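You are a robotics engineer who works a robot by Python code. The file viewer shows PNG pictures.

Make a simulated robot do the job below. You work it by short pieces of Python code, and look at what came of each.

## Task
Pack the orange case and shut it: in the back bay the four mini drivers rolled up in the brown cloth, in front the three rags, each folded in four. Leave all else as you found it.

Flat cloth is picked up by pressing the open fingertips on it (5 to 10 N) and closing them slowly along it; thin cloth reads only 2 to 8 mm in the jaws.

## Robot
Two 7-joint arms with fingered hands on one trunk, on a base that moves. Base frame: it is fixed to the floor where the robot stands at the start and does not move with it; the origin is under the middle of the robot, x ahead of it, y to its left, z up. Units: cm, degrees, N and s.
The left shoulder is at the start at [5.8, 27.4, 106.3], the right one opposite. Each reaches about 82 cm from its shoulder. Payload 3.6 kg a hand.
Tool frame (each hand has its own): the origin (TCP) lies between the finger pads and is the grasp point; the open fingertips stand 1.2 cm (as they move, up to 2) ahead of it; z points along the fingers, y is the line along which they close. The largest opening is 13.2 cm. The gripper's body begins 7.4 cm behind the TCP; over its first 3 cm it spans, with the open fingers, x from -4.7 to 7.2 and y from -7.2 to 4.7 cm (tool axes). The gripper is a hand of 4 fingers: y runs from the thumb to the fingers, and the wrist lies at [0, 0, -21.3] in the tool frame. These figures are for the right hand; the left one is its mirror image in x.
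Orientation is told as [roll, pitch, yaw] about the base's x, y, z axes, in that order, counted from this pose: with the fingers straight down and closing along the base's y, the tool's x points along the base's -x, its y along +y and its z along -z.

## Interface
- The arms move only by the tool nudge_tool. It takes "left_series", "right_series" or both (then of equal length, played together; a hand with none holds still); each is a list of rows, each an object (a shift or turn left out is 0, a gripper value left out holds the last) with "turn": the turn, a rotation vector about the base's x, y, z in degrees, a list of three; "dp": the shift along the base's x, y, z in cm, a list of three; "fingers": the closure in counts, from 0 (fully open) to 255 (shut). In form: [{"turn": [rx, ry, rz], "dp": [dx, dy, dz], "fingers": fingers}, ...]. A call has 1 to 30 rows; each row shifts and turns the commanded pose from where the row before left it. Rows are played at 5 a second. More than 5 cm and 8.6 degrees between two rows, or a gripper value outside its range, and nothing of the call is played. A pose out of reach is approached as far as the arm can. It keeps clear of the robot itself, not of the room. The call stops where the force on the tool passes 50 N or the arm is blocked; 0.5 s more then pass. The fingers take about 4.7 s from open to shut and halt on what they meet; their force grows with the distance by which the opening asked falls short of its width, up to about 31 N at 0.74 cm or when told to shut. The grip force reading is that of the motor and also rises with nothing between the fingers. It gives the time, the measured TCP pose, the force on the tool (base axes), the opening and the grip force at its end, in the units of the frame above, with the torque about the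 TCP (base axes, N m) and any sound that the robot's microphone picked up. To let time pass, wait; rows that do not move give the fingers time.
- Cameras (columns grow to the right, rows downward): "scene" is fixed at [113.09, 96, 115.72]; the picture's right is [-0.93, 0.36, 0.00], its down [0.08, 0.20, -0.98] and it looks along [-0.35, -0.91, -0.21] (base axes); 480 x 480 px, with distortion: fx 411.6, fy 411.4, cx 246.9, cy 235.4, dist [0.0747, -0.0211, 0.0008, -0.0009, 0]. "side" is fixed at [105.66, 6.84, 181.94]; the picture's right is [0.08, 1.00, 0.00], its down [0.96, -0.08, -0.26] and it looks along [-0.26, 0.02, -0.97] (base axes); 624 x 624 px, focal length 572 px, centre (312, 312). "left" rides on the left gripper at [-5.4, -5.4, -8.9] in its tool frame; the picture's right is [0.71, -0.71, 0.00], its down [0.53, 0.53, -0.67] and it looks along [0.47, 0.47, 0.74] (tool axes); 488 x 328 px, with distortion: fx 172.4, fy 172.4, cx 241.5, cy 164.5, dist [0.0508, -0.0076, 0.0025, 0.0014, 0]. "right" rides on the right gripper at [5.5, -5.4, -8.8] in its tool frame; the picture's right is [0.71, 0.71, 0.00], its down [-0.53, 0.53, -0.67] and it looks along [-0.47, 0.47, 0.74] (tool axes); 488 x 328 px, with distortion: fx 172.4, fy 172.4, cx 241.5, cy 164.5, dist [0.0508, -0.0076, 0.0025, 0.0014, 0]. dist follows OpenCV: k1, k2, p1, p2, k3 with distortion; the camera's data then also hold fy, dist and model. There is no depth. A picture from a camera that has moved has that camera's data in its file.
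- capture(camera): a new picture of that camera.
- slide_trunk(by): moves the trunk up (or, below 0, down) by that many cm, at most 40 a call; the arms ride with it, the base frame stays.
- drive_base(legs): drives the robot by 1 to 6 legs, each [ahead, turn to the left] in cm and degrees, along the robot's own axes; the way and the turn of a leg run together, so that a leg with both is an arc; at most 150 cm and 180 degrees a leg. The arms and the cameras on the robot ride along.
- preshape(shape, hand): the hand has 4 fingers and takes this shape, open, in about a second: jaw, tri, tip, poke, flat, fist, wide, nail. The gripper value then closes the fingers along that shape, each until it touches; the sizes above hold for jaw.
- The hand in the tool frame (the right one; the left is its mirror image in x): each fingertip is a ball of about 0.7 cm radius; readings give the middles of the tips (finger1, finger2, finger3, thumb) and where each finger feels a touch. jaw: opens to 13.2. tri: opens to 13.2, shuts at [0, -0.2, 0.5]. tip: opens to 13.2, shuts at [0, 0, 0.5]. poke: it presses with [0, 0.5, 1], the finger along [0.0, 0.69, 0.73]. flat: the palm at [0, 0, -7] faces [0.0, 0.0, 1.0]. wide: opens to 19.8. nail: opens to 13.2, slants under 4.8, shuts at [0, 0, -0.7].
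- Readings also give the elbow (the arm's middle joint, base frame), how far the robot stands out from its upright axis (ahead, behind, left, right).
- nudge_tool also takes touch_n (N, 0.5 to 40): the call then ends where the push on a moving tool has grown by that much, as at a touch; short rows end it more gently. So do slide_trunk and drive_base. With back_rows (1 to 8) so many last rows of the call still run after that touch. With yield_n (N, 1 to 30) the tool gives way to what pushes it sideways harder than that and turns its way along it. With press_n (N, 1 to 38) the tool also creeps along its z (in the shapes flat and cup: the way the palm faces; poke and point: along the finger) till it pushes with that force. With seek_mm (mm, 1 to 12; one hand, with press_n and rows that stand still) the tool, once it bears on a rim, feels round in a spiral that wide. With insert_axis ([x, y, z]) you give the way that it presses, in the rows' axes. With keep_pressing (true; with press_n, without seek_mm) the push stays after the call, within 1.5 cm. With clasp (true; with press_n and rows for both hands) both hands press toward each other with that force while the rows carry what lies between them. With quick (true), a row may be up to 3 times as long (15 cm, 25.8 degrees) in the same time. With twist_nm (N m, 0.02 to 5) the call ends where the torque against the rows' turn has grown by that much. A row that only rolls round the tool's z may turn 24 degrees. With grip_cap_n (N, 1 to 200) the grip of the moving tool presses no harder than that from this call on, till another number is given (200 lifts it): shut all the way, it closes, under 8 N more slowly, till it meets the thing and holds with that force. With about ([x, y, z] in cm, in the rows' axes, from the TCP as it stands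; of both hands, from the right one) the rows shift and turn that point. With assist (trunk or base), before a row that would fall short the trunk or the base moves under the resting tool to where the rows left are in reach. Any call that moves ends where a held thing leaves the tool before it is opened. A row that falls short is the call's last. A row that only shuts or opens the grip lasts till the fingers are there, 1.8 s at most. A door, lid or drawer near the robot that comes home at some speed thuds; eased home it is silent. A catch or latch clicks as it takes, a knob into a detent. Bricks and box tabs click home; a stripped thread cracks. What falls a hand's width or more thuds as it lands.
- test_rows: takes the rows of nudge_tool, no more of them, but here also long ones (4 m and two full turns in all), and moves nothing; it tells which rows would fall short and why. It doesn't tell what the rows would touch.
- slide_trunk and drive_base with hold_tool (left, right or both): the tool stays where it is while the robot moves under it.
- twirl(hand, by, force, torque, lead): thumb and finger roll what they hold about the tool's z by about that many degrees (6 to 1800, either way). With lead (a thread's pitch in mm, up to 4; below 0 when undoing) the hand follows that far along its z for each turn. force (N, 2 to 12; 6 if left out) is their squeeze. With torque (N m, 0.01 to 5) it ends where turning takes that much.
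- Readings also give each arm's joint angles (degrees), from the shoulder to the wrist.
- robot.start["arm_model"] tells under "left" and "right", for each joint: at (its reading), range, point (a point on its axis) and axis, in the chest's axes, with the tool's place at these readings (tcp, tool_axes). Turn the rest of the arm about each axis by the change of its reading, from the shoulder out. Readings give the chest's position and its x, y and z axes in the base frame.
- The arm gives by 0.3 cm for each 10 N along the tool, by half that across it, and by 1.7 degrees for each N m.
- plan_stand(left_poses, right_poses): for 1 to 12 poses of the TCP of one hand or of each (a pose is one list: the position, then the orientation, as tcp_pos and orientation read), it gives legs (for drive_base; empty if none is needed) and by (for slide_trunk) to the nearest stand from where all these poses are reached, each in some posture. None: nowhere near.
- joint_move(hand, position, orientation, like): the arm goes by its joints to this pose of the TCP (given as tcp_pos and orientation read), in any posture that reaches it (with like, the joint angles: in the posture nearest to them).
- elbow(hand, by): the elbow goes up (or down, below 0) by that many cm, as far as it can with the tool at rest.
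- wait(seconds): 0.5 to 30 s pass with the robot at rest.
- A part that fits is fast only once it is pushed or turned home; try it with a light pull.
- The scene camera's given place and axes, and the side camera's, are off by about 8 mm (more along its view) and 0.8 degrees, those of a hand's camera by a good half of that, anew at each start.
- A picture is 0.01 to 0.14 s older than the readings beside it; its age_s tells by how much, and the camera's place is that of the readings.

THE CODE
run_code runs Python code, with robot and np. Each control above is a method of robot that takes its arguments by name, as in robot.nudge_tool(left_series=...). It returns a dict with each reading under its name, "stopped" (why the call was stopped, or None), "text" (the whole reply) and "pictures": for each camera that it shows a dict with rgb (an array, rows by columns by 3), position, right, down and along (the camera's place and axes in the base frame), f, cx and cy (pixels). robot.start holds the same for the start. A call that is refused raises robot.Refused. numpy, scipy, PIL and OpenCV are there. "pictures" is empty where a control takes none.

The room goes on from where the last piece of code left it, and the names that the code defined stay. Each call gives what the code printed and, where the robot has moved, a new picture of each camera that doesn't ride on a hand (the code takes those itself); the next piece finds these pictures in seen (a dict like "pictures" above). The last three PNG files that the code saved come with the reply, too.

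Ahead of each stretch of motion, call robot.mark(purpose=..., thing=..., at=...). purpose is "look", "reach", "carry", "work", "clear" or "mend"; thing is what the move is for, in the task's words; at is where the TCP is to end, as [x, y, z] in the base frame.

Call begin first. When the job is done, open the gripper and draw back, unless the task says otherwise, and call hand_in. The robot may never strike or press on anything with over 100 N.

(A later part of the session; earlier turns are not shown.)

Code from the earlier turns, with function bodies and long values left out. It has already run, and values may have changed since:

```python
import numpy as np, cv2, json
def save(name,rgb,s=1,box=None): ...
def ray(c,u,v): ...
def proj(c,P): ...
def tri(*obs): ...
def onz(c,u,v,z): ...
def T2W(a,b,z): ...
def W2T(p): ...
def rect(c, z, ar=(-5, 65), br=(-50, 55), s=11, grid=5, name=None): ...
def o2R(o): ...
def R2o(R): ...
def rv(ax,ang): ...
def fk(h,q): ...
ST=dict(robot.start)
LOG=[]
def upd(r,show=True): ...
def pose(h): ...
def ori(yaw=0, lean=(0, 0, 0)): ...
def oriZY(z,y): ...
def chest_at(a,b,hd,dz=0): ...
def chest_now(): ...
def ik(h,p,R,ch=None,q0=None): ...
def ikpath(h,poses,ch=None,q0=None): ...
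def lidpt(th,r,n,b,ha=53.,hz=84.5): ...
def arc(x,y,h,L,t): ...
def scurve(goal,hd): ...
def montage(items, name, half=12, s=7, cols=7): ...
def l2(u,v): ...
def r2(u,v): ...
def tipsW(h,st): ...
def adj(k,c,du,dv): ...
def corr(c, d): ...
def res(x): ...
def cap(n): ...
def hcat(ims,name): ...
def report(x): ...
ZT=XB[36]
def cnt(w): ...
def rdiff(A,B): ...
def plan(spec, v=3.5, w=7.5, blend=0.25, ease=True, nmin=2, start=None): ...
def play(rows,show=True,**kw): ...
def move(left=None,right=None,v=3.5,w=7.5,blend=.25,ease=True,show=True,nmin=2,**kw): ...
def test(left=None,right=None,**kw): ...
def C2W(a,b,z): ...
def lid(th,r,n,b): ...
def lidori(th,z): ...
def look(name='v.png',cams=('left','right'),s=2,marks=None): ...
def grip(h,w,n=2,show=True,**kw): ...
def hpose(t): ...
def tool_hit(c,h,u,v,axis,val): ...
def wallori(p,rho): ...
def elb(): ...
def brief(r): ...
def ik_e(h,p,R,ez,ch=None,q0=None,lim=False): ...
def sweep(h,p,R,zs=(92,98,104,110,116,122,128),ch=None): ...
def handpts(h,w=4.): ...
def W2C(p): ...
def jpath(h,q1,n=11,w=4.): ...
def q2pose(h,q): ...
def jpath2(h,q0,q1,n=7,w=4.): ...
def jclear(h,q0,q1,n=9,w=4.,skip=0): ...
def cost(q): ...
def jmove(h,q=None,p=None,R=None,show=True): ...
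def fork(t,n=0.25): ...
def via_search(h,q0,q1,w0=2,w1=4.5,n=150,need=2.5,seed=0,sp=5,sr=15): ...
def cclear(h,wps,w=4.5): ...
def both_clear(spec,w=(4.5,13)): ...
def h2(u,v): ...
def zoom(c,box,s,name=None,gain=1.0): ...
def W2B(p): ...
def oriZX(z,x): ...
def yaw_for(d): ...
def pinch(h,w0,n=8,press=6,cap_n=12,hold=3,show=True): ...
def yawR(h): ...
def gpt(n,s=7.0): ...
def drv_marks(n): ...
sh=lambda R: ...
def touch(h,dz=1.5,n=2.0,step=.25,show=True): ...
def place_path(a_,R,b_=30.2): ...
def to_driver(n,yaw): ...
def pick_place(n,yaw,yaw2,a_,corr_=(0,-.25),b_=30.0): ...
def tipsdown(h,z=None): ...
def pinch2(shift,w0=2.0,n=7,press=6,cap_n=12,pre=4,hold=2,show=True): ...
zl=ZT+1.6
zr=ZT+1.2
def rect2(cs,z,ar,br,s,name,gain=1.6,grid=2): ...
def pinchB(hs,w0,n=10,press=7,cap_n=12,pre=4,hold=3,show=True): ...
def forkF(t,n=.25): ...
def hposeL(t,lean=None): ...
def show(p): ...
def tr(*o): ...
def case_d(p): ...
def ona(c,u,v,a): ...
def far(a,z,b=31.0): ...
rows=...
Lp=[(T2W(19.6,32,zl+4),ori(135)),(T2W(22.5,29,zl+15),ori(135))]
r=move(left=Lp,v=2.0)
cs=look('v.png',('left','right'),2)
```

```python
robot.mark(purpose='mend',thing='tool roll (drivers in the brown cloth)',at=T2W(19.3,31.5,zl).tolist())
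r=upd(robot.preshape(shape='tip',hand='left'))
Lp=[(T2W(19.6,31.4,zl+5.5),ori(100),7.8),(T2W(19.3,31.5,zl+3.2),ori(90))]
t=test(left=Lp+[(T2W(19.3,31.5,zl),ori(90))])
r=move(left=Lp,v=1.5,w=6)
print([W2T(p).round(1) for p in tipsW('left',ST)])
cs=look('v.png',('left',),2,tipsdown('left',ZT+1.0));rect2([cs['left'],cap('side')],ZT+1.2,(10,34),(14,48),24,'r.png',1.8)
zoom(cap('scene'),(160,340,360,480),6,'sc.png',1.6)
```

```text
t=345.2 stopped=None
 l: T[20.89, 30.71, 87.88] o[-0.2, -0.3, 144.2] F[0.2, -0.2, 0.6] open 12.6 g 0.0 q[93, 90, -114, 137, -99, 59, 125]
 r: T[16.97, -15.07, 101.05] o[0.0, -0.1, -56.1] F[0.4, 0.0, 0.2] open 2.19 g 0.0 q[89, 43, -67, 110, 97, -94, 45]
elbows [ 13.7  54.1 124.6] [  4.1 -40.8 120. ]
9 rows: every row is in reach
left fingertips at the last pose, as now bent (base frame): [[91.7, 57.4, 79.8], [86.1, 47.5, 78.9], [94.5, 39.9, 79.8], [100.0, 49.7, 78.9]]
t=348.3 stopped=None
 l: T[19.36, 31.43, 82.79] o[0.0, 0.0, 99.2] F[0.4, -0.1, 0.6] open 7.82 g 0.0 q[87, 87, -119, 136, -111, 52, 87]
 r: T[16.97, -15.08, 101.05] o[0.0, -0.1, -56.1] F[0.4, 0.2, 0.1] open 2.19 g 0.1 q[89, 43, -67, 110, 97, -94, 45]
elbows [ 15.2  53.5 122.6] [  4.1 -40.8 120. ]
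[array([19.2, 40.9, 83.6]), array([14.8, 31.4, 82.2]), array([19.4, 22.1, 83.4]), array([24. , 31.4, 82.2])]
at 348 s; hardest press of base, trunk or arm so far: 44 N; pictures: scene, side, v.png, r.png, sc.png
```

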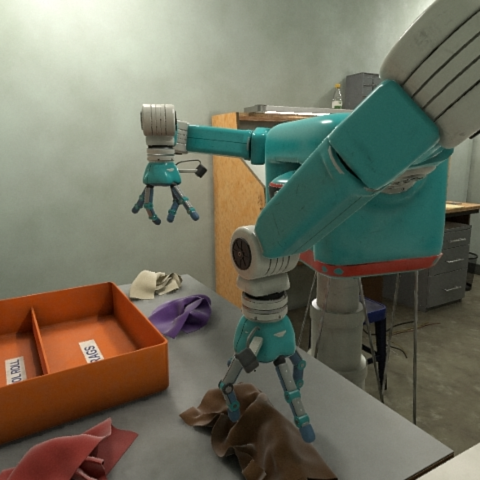

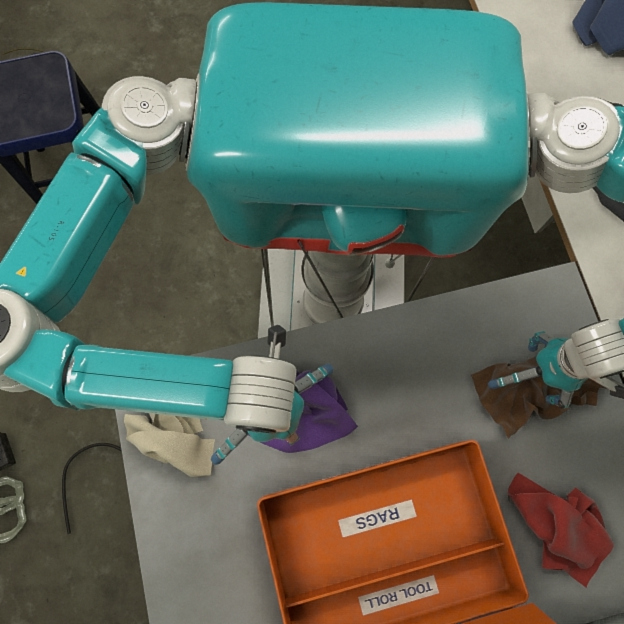

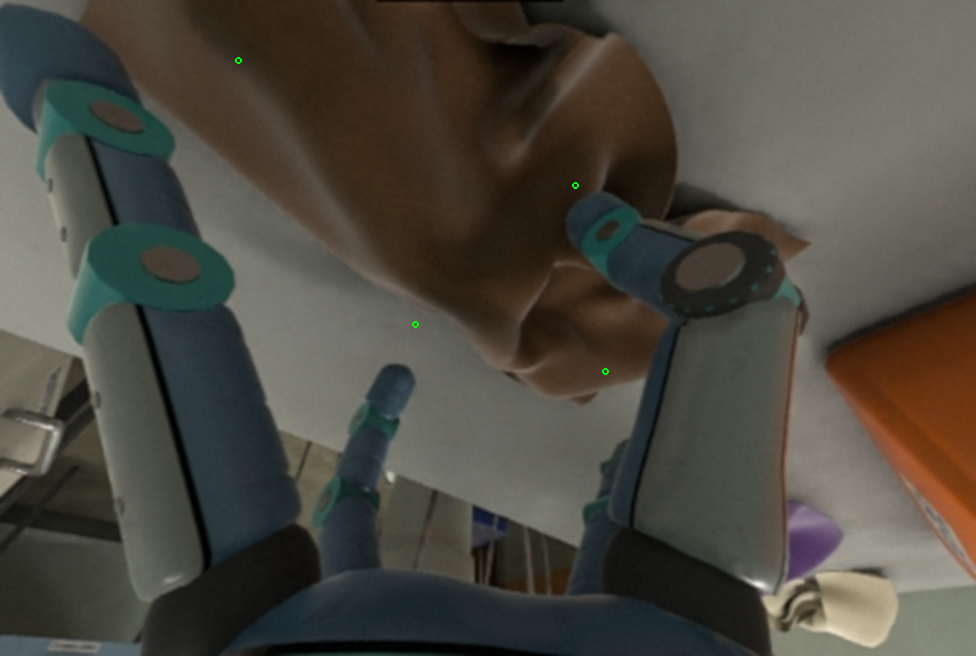

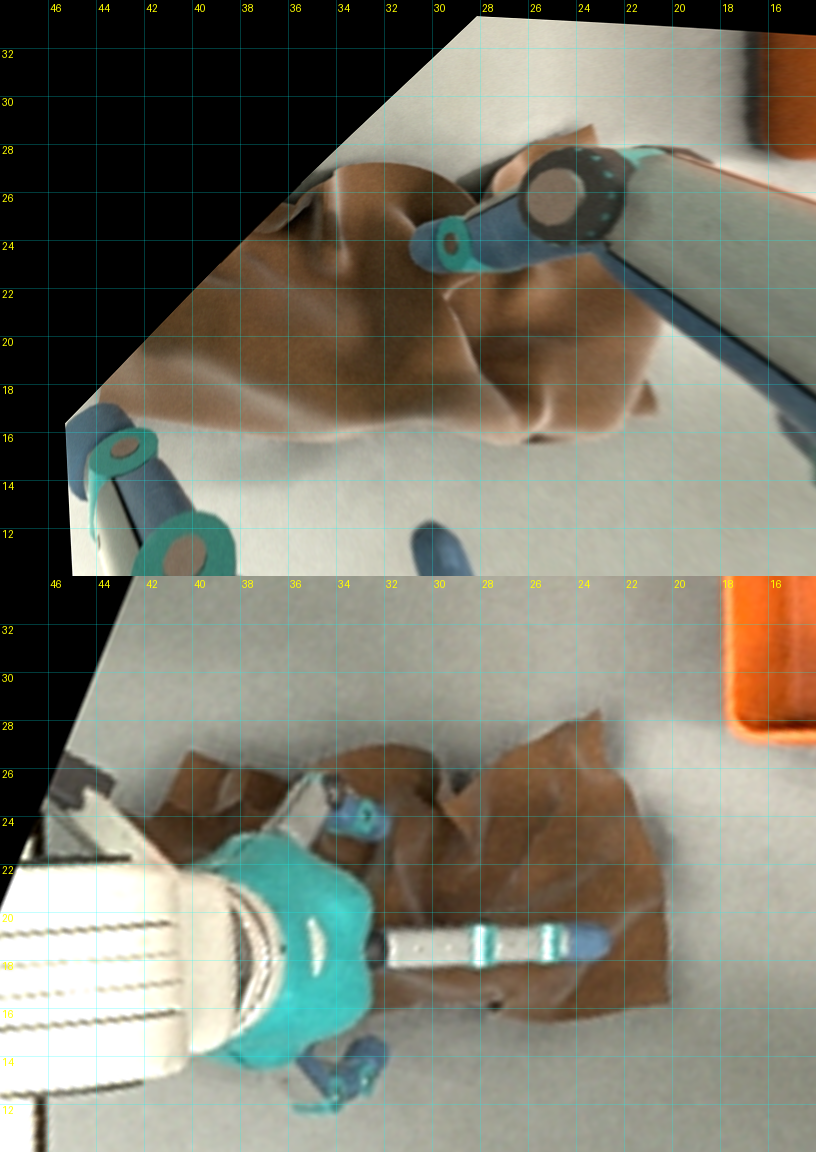

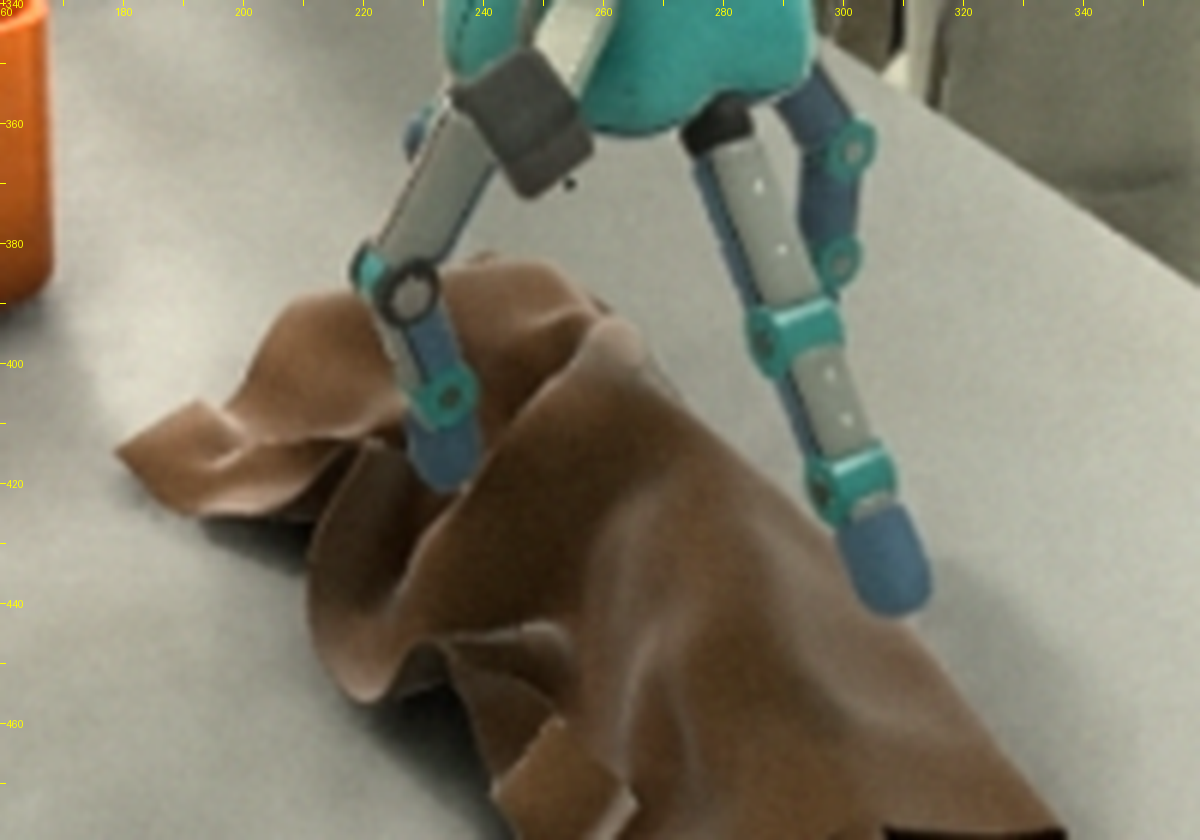

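```python
r=move(left=[(T2W(19.2,31.8,zl+.9),ori(90))],v=1.0,touch_n=4)
if not r['stopped']: touch('left',1.25,3.0,step=.2)
print([W2T(p).round(1) for p in tipsW('left',ST)],ST.get('left_touch'))
c0=cap('left')
rows=[{'dp':[0,0,0]}]+[{'dp':[0,0,0],'fingers':255}]+[{'dp':[0,0,0]}]*10
r=upd(robot.nudge_tool(left_series=rows,grip_cap_n=12,press_n=5))
print([W2T(p).round(1) for p in tipsW('left',ST)],r.get('left_touch'))
cs=look('v.png',('left',),2);zoom(cap('scene'),(160,340,360,480),6,'sc.png',1.6);rect2([cap('side')],ZT+1.2,(10,34),(14,48),24,'r.png',1.8)
```

```text
t=349.8 stopped=None
 l: T[19.19, 31.85, 80.36] o[0.0, 0.0, 99.2] F[0.4, -0.2, 0.5] open 7.82 g 0.2 q[82, 84, -120, 134, -115, 50, 88]
 r: T[16.97, -15.07, 101.05] o[0.0, -0.1, -56.1] F[0.3, 0.1, 0.1] open 2.19 g 0.1 q[89, 43, -67, 110, 97, -94, 45]
elbows [ 15.9  53.1 121.2] [  4.1 -40.8 120. ]
t=351.6 stopped=stopped in row 6 (left hand): the force on the tool changed by as much as was asked; the commanded pose now lies on the row's line, as far along as the tool got
 l: T[19.21, 31.84, 79.44] o[-0.1, 0.0, 99.2] F[0.1, -0.3, 1.8] open 7.82 g 0.2 q[81, 83, -119, 133, -117, 50, 90]
 r: T[16.96, -15.08, 101.05] o[0.0, -0.1, -56.1] F[0.3, 0.1, 0.2] open 2.19 g 0.0 q[89, 43, -67, 110, 97, -94, 45]
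  stopped in row 6 (left hand): the force on the tool changed by as much as was asked; the commanded pose now lies on the row's line, as far along as the tool got
elbows [ 16.3  52.9 120.6] [  4.1 -40.8 120. ]
[array([19.1, 41.3, 80.2]), array([14.6, 31.9, 78.9]), array([19.2, 22.5, 80. ]), array([23.8, 31.8, 78.9])] [[-2.47, -0.32, 0.67], None, None, None]
t=357.9 stopped=None
 l: T[19.31, 31.78, 79.38] o[0.0, -0.5, 99.1] F[0.5, 0.1, 4.3] open 1.13 g 12.4 q[81, 83, -119, 133, -117, 50, 90]
 r: T[16.96, -15.09, 101.05] o[0.0, 0.0, -56.1] F[0.3, -0.1, 0.1] open 2.19 g 0.1 q[89, 43, -67, 110, 97, -94, 45]
  left_mean force: [0.16, -0.13, 4.44]
  left_touch: [[-9.15, 0.2, -0.04], [-0.03, -0.05, 0.43], None, None]
  right_mean force: [0.32, 0.04, 0.14]
elbows [ 16.5  52.8 120.5] [  4.1 -40.8 120. ]
[array([19.3, 41. , 80. ]), array([18.7, 31.8, 79.3]), array([19.3, 24.1, 78.9]), array([20.2, 31.9, 79.1])] [[-9.15, 0.2, -0.04], [-0.03, -0.05, 0.43], None, None]
at 358 s; hardest press of base, trunk or arm so far: 44 N; pictures: scene, side, v.png, sc.png, r.png
```

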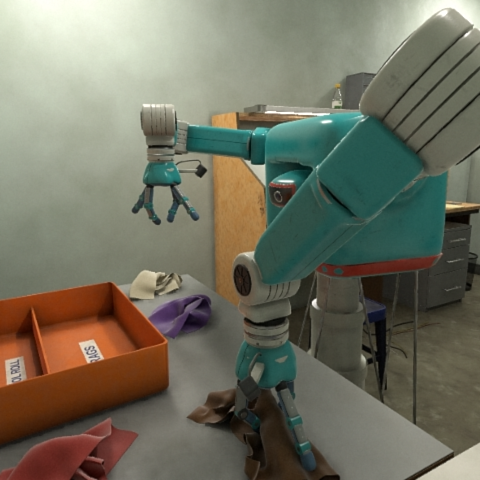

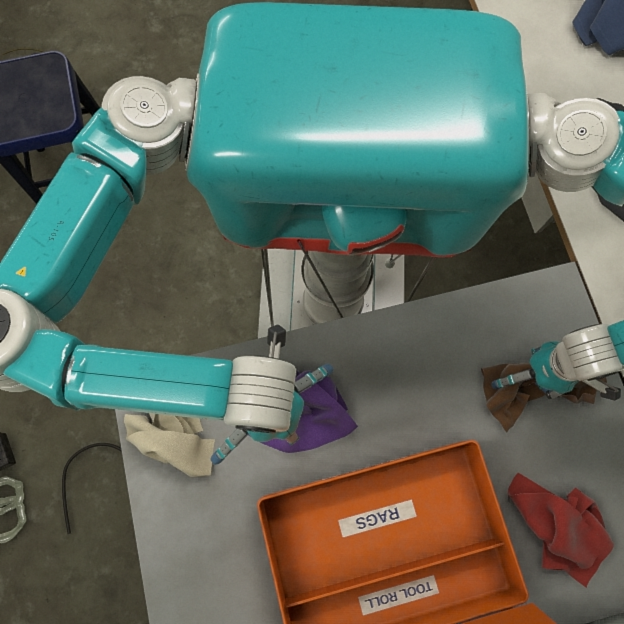

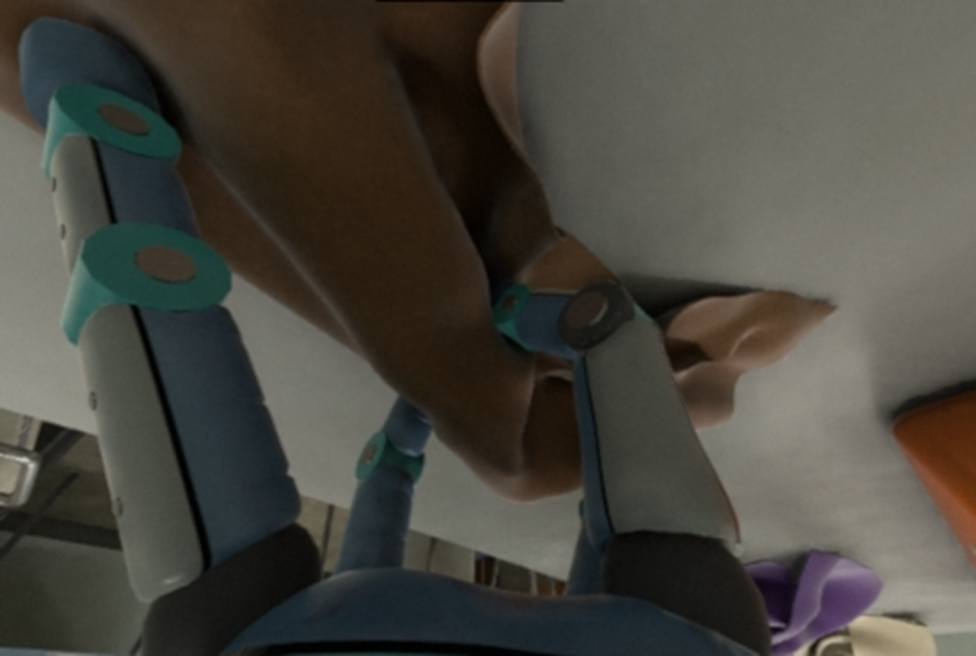

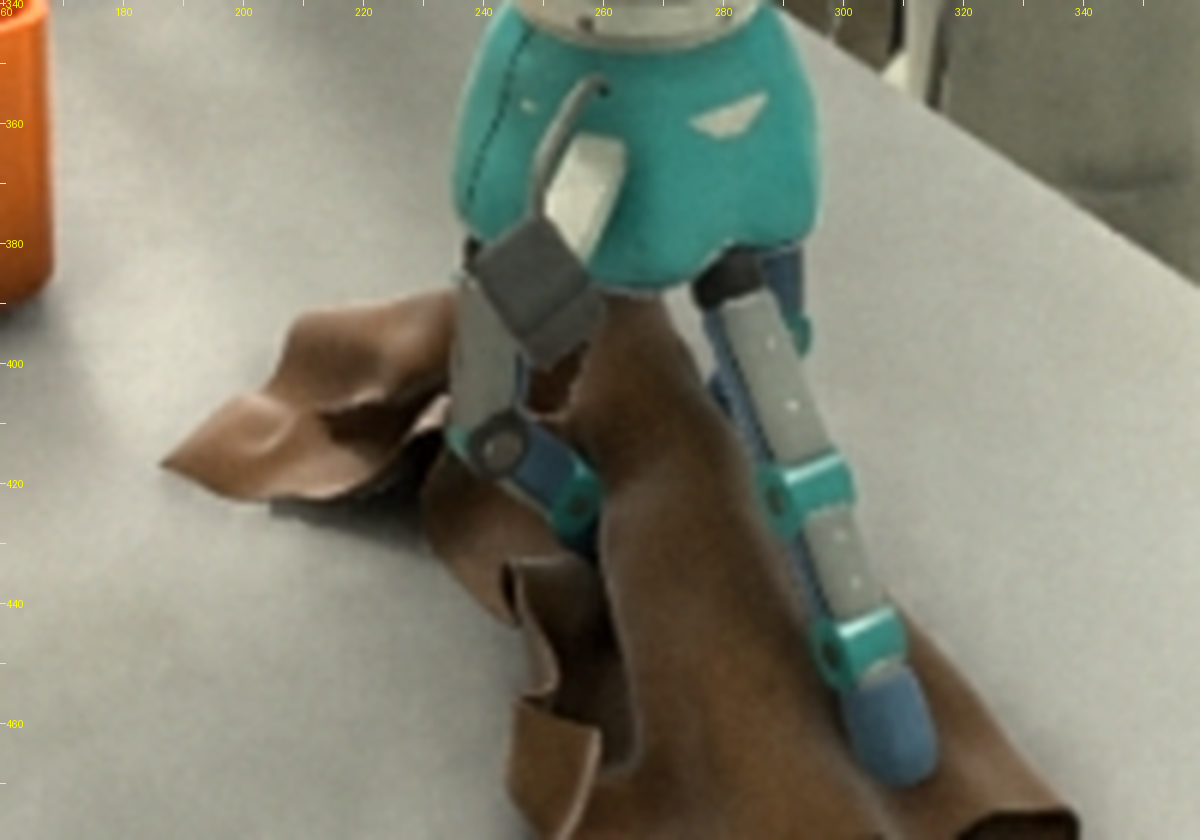

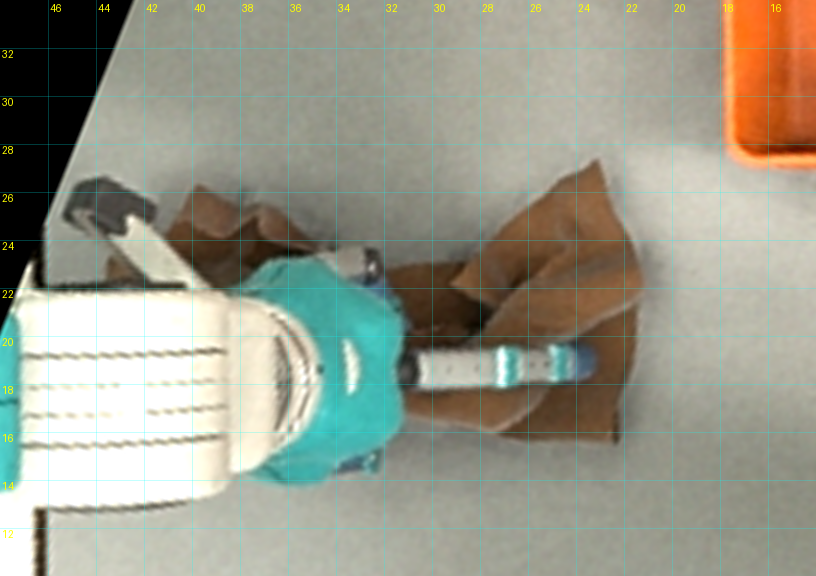

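```python
robot.mark(purpose='carry',thing='tool roll (drivers in the brown cloth)',at=C2W(20.4,3.7,83.5).tolist())
r=move(left=[(T2W(19.8,31.5,zl+5.5),ori(90))],v=.7)
print([W2T(p).round(1) for p in tipsW('left',ST)],r.get('left_touch'))
cs=look('v.png',('left',),2);zoom(cap('scene'),(160,310,360,480),6,'sc.png',1.6);rect2([cap('side')],ZT+5,(10,34),(14,48),24,'r.png',1.8)
```

```text
t=360.9 stopped=None
 l: T[19.69, 31.49, 84.78] o[0.0, 0.7, 99.2] F[0.2, 0.2, 0.0] open 1.06 g 12.5 q[87, 90, -116, 138, -106, 55, 83]
 r: T[16.96, -15.07, 101.05] o[0.0, -0.1, -56.1] F[0.2, -0.1, 0.1] open 2.19 g 0.0 q[89, 43, -67, 110, 97, -94, 45]
elbows [ 13.8  54.5 123.3] [  4.1 -40.8 120. ]
[array([19.6, 40. , 84.7]), array([19.1, 31.5, 84.6]), array([19.7, 23.8, 84.5]), array([20.6, 31.6, 84.5])] None
at 361 s; hardest press of base, trunk or arm so far: 44 N; pictures: scene, side, v.png, sc.png, r.png
```

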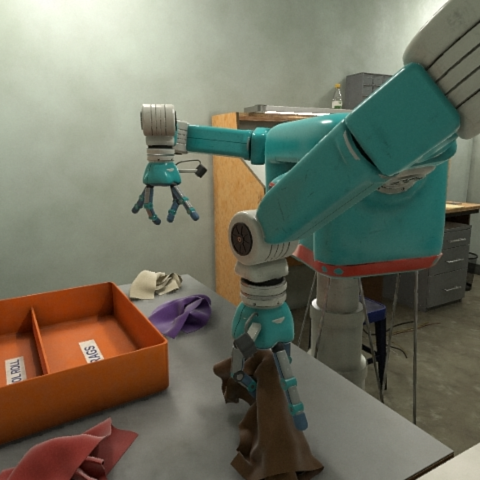

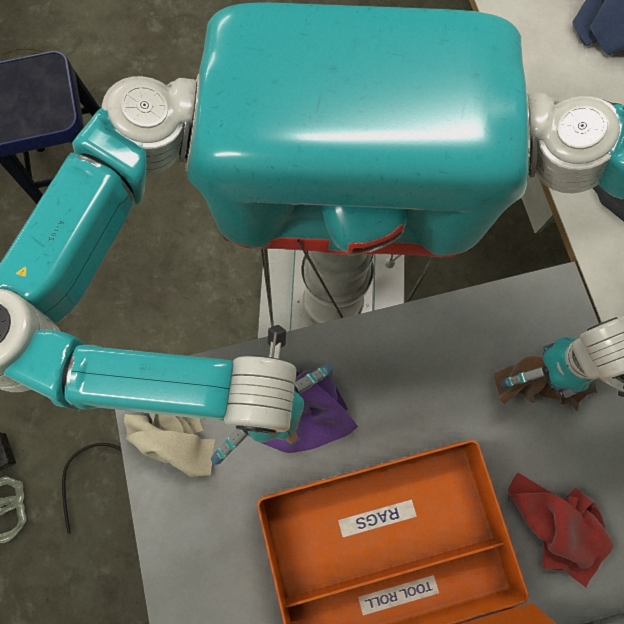

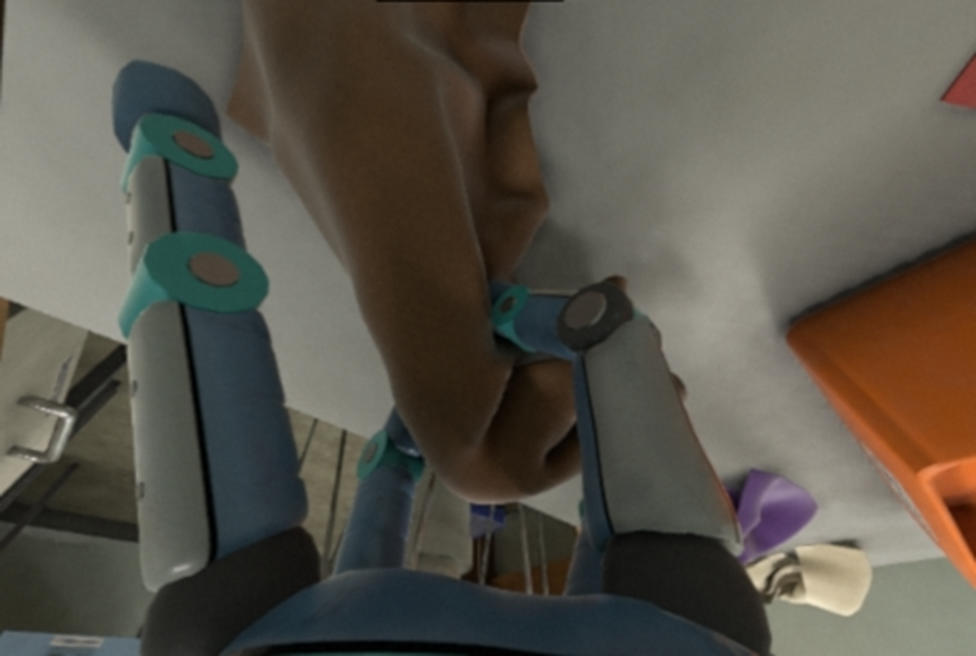

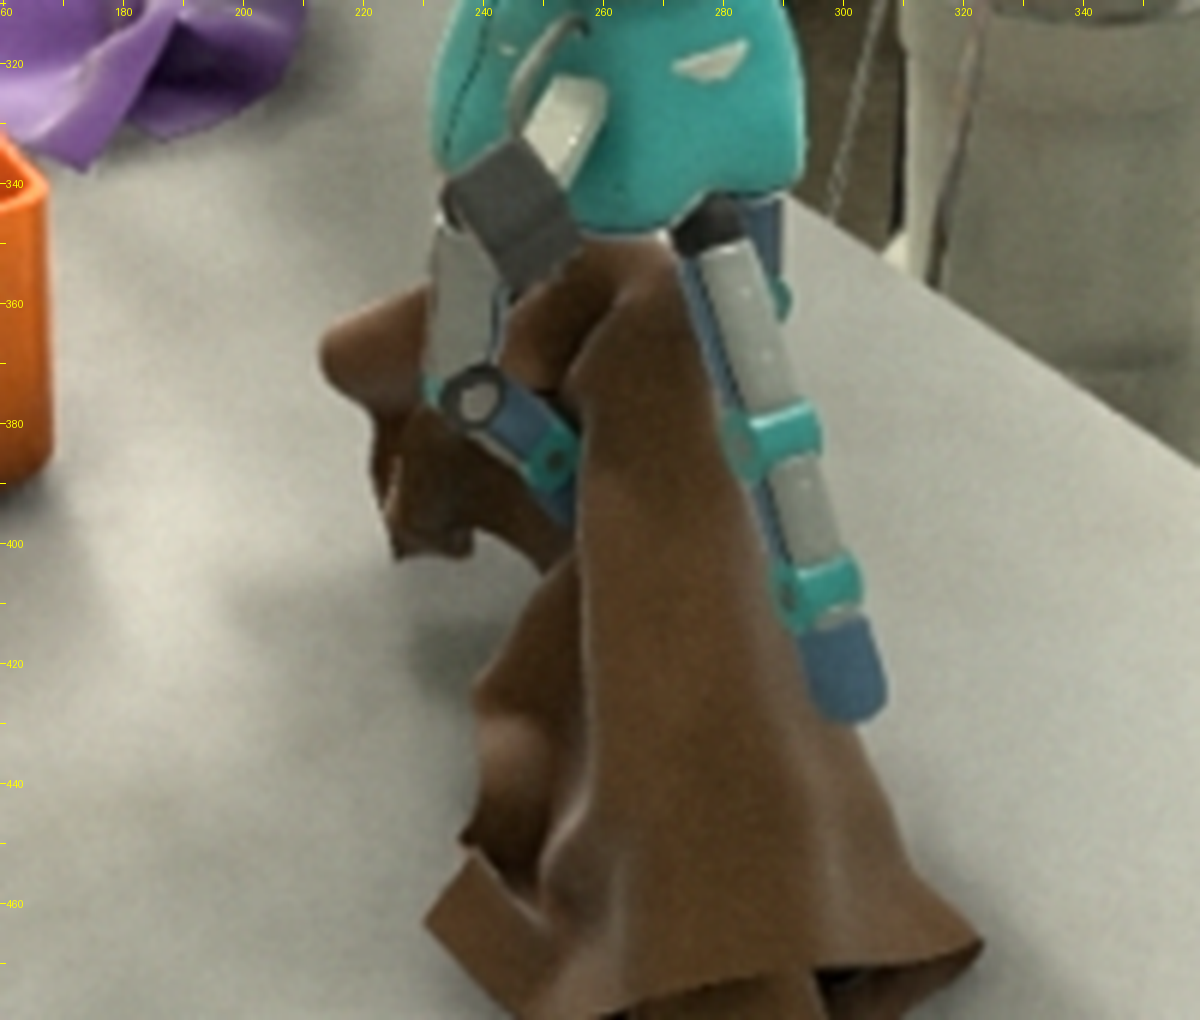

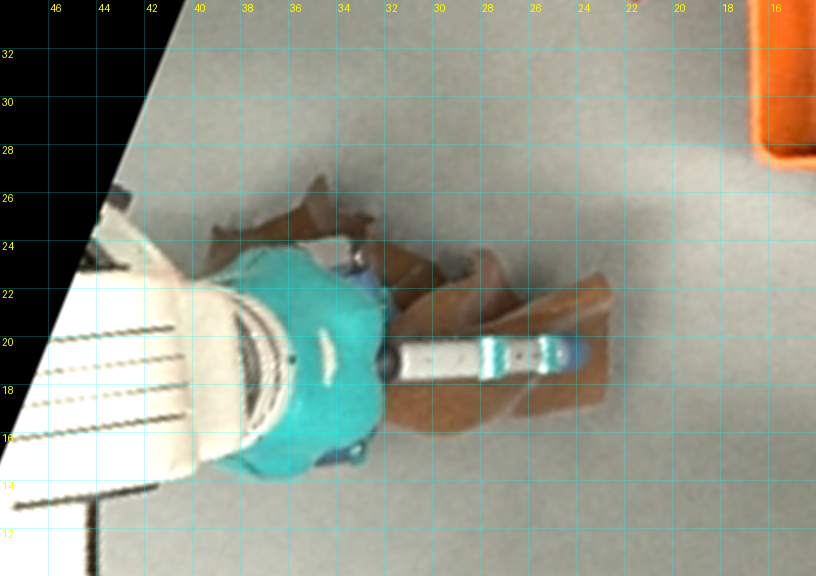

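```python
robot.mark(purpose='mend',thing='tool roll (drivers in the brown cloth)',at=T2W(24,30.3,zl+.6).tolist())
r=move(left=[(T2W(21.5,31,zl+3.2),ori(90)),(T2W(23.8,30.3,zl+.7),ori(90))],v=.8,touch_n=6)
c0=cap('left');s0=cap('scene')
r=upd(robot.nudge_tool(left_series=[{'fingers':cnt(w)} if k%1==0 else {} for k,w in enumerate((2,3,4,5,6,7,7.8))]+[{'dp':[0,0,0]}]*2))
r=move(left=[(T2W(23.6,31.5,zl+5),ori(90))],v=1.5)
cs=look('v.png',('left',),2);zoom(cap('scene'),(130,330,340,480),5.6,'sc.png',1.6);rect2([cs['left'],cap('side')],ZT+1.2,(12,36),(14,48),24,'r.png',1.8)
```

```text
t=364.3 stopped=None
 l: T[23.85, 30.35, 80.23] o[0.1, -0.8, 98.8] F[0.0, 0.6, 3.3] open 1.03 g 12.0 q[84, 79, -116, 125, -106, 50, 82]
 r: T[16.96, -15.08, 101.04] o[0.0, -0.1, -56.1] F[0.4, 0.0, 0.1] open 2.19 g 0.0 q[89, 43, -67, 110, 97, -94, 45]
  left_touch: [[-8.7, 0.38, 0.23], None, None, None]
elbows [ 18.1  51.  120.9] [  4.1 -40.8 120. ]
t=368.4 stopped=None
 l: T[23.8, 30.34, 80.14] o[0.1, -0.2, 98.8] F[0.2, -0.1, 0.8] open 7.71 g 0.0 q[84, 79, -116, 125, -106, 50, 82]
 r: T[16.97, -15.07, 101.05] o[0.0, -0.1, -56.1] F[0.4, -0.1, 0.1] open 2.19 g 0.1 q[89, 43, -67, 110, 97, -94, 45]
  left_mean force: [0.15, -0.01, 0.97]
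  right_mean force: [0.35, -0.02, 0.13]
elbows [ 17.9  51.1 120.9] [  4.1 -40.8 120. ]
t=369.7 stopped=None
 l: T[23.6, 31.49, 84.47] o[0.0, -0.1, 99.4] F[0.0, -0.1, 0.7] open 7.73 g 0.1 q[88, 87, -115, 130, -100, 54, 77]
 r: T[16.97, -15.07, 101.05] o[0.0, -0.1, -56.1] F[0.4, 0.0, 0.1] open 2.19 g 0.0 q[89, 43, -67, 110, 97, -94, 45]
elbows [ 15.3  53.2 123.2] [  4.1 -40.8 120. ]
at 370 s; hardest press of base, trunk or arm so far: 44 N; pictures: scene, side, v.png, sc.png, r.png
```

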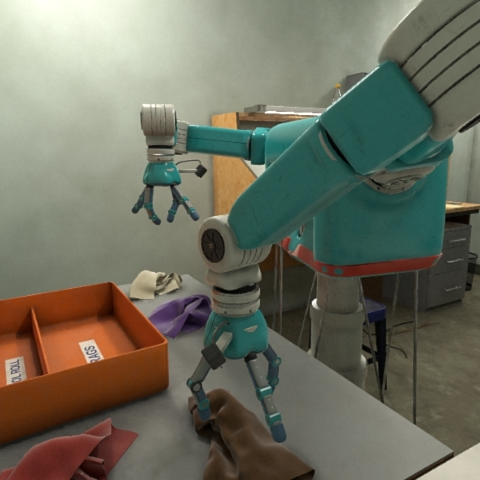

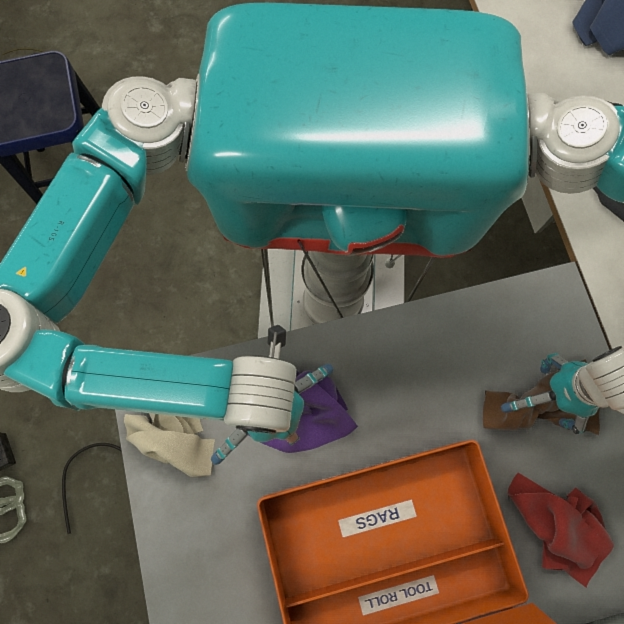

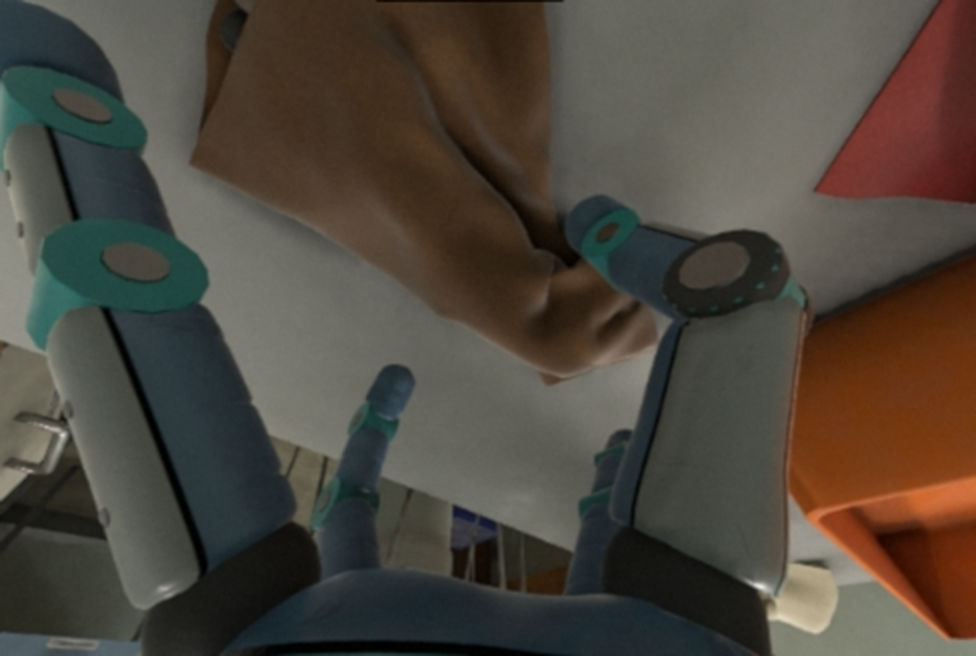

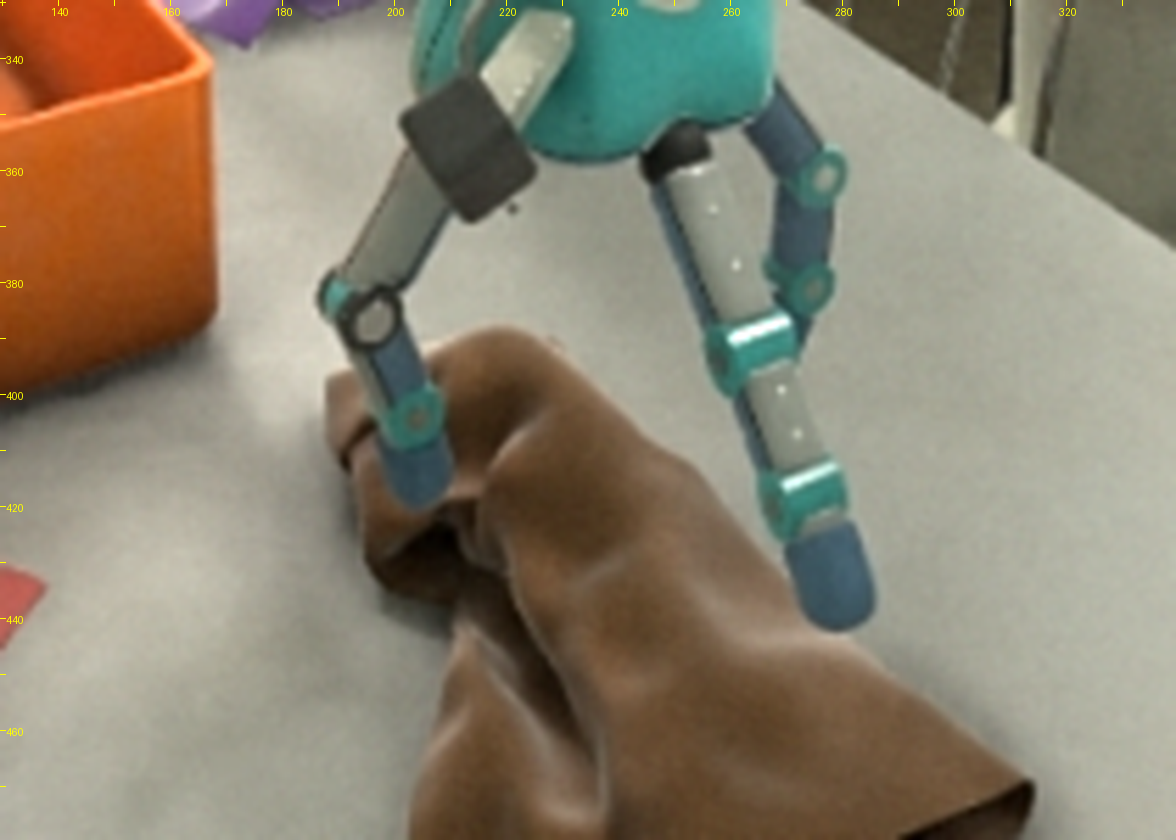

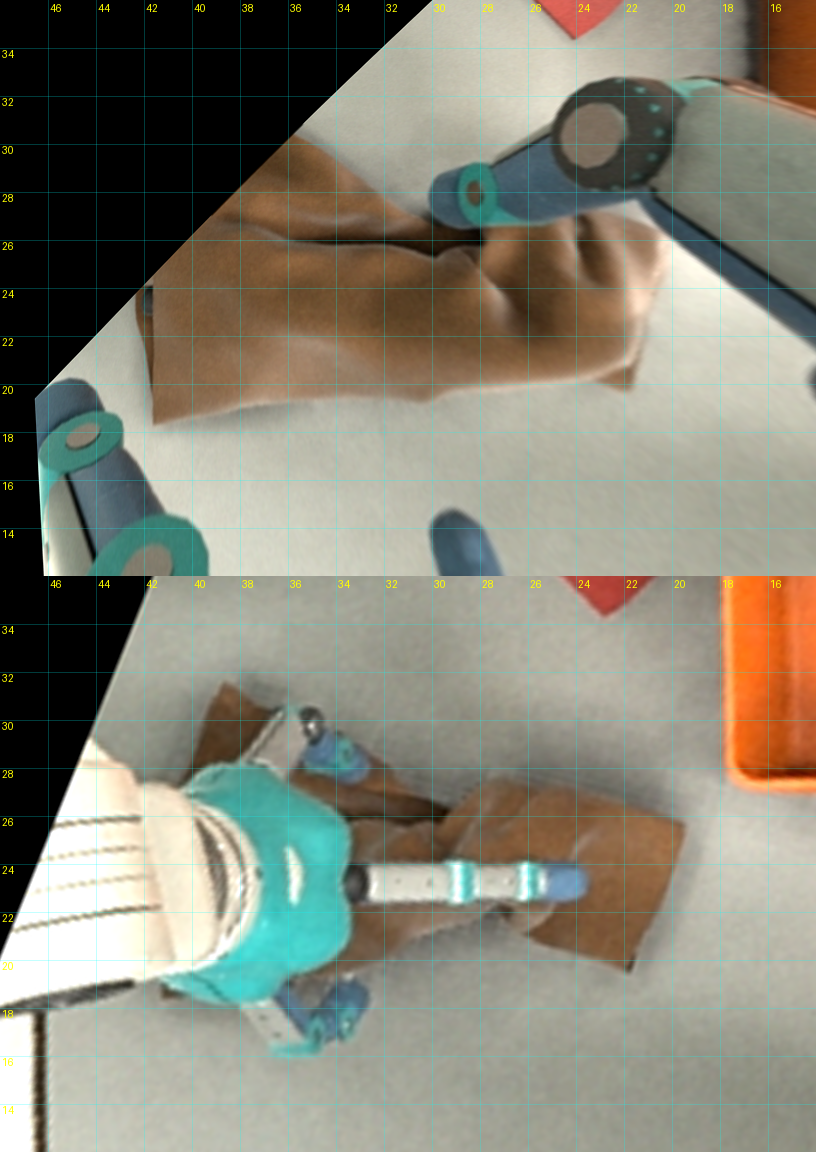

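```python
cr=cap('right');sd=cap('side')
rect2([cr,sd],ZT+.2,(2,30),(-45,4),22,'r.png',1.5)
zoom(cr,(40,0,360,130),3.6,'z.png',1.4)
zoom(cap('scene'),(120,260,230,350),9,'sc.png',1.4)
```

```text
at 370 s; hardest press of base, trunk or arm so far: 44 N; pictures: r.png, z.png, sc.png
```

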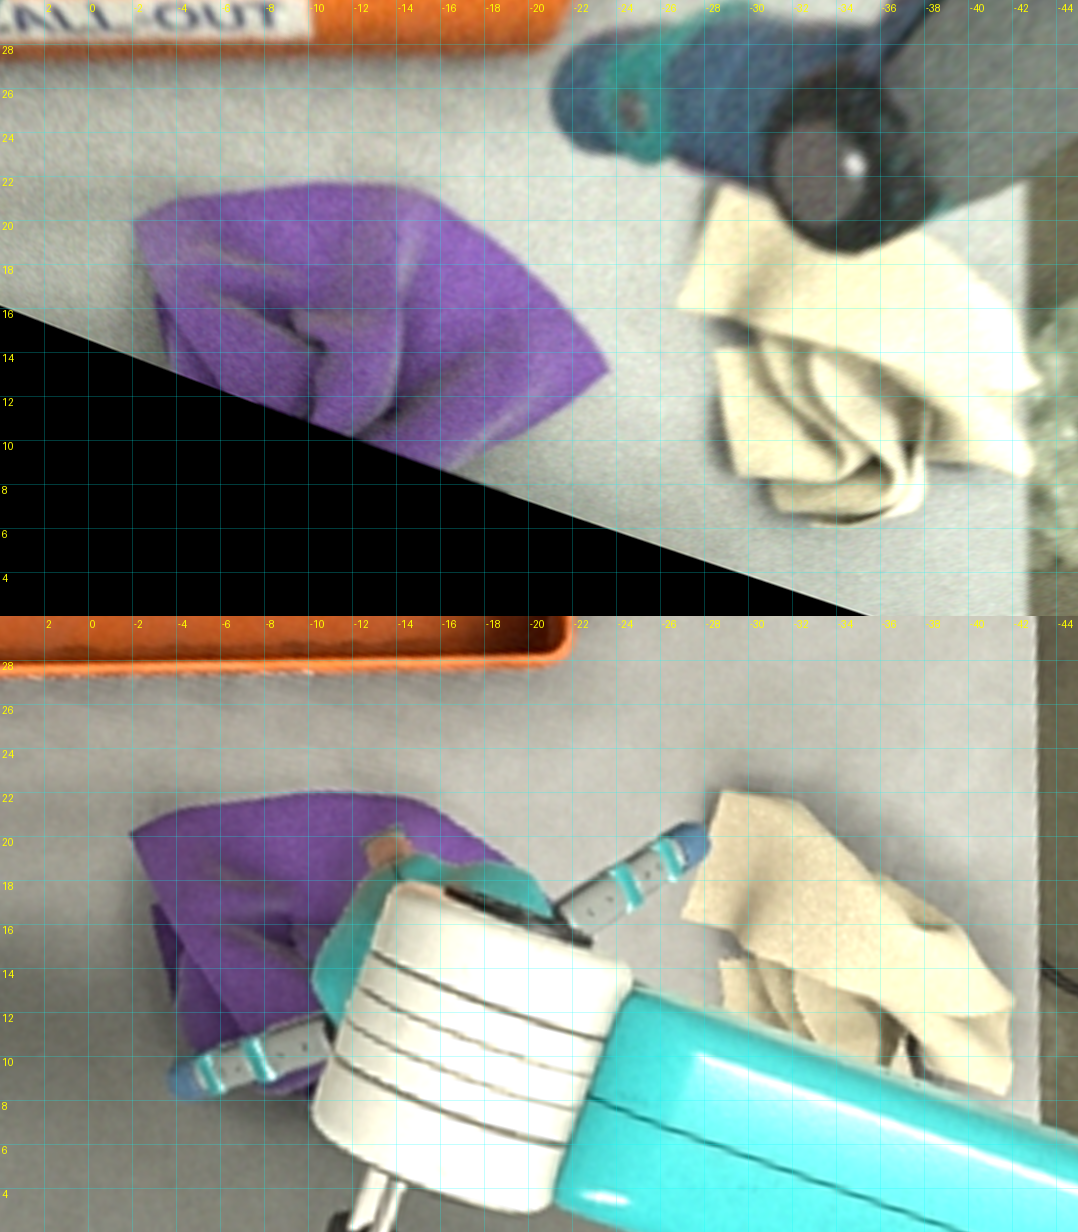

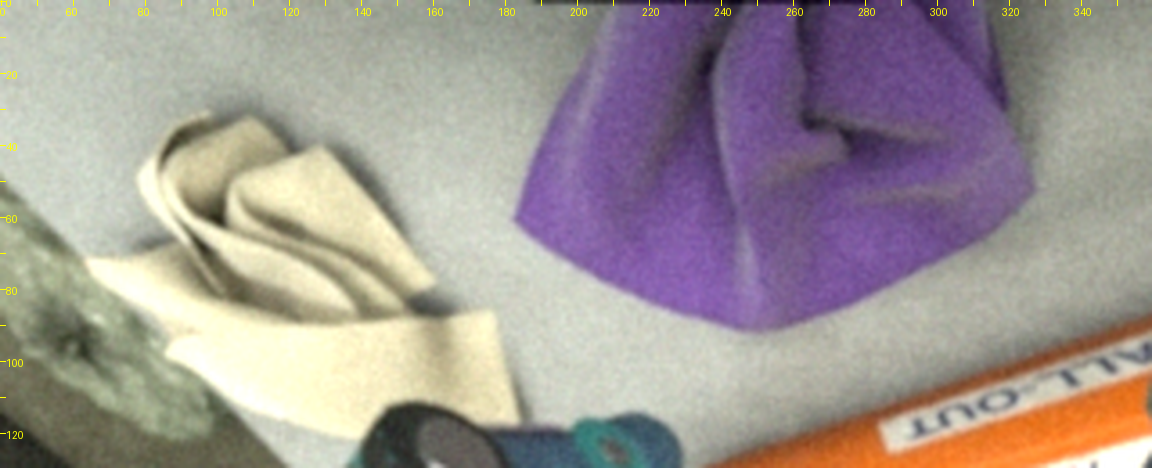

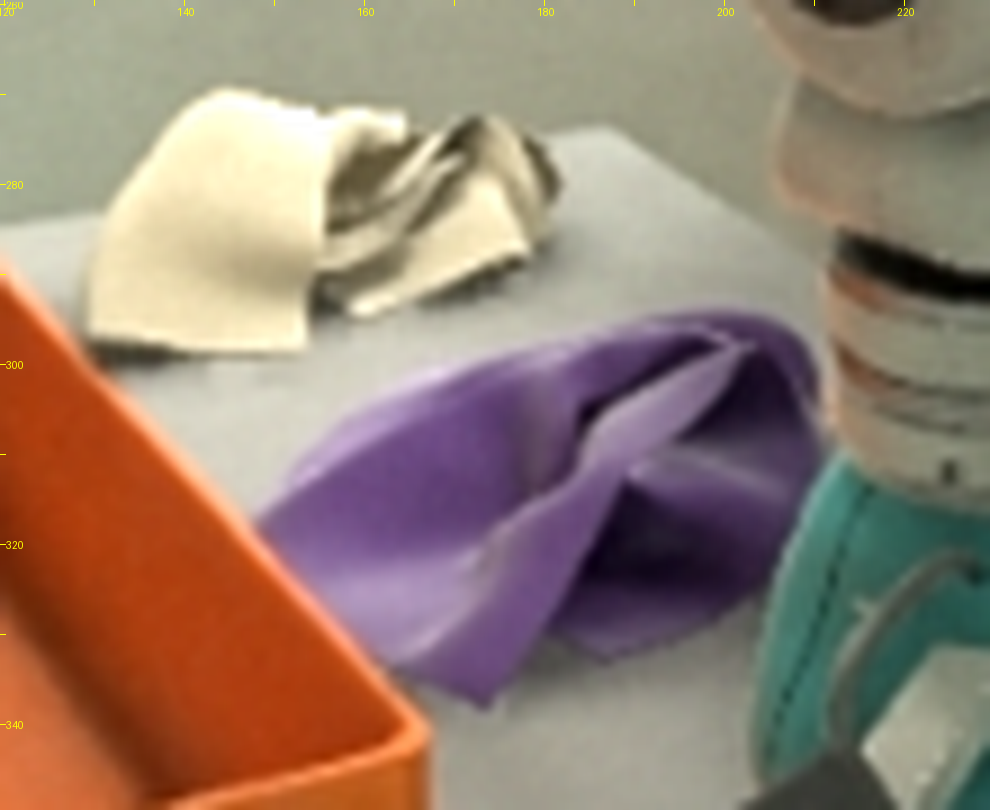

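```python
def handpts(h,w=4.):
    sx=1 if h=='right' else -1
    y=w/2+.7;k=3.4+w*0.17
    P=[(0,y,.5,.7),(0,-y,.5,.7),(0,k,-3.2,1),(0,-k,-3.2,1)]
    if SH[h]=='tip': P+=[(9.3,0,-.4,.7),(-9.3,0,-.4,.7),(6.3,0,-3.7,1),(-6.3,0,-3.7,1)]
    else: P+=[(y,0,.5,.7),(-y,0,.5,.7),(k,0,-3.2,1),(-k,0,-3.2,1)]
    return np.array(P+[(0,0,-9,4.6),(sx*5.5,-5.4,-9.5,2),(0,0,-15,4.3),(0,0,-21.3,5.5)])
SH={'left':'jaw','right':'tip'}
robot.mark(purpose='reach',thing='purple rag',at=T2W(19.5,-4.7,zl).tolist())
Lp=[(T2W(21,25,90),ori(100),2.2),(T2W(19.5,4,90),ori(130)),(T2W(19.4,-4.4,zl+4.5),ori(150))]
Rp=[(T2W(16,-17,97),ori(-50),3.0),(T2W(14,-20,89),ori(-15)),(T2W(13.65,-20.4,zr+4.5),ori(-6))]
t=test(Lp,Rp,v=2.6);both_clear({'left':Lp,'right':Rp},(3,3))
if 'every row' in t['text']:
    r=upd(robot.preshape(shape='jaw',hand='left'),False)
    r=move(Lp,Rp,v=2.4)
    cs=look('v.png',('left','right'),2,tipsdown('left')+tipsdown('right'))
    rect2([cs['left']],ZT+.6,(10,26),(-14,4),50,'r.png',1.5,1);rect2([cs['right']],ZT+.15,(5,21),(-29,-11),50,'r2.png',1.5,1)
```

```text
18 rows: every row is in reach
left fingertips at the last pose, as now bent (base frame): [[89.9, 16.7, 84.9], [97.2, 8.9, 83.4], [107.2, 10.0, 84.4], [100.5, 17.5, 83.4]]
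right fingertips at the last pose, as now bent (base frame): [[86.1, -4.0, 84.4], [95.6, -1.6, 83.0], [105.2, -2.9, 84.3], [95.8, -5.3, 82.9]]
min hands, caseL, caseR, tableL, tableR [6.  3.7 4.1 4.9 4.5]
t=374.9 stopped=None
 l: T[19.49, -4.47, 83.94] o[-0.1, 0.5, 158.7] F[0.1, -0.2, 0.9] open 2.09 g 0.1 q[96, 22, -100, 96, -88, 62, 168]
 r: T[13.63, -20.4, 83.57] o[0.4, 0.1, 2.9] F[0.4, 0.0, 0.4] open 2.83 g 0.1 q[69, 48, -79, 116, 75, -80, -18]
elbows [ 24.2  20.8 118.6] [ -0.5 -45.3 110.5]
at 375 s; hardest press of base, trunk or arm so far: 44 N; pictures: scene, side, v.png, r.png, r2.png
```

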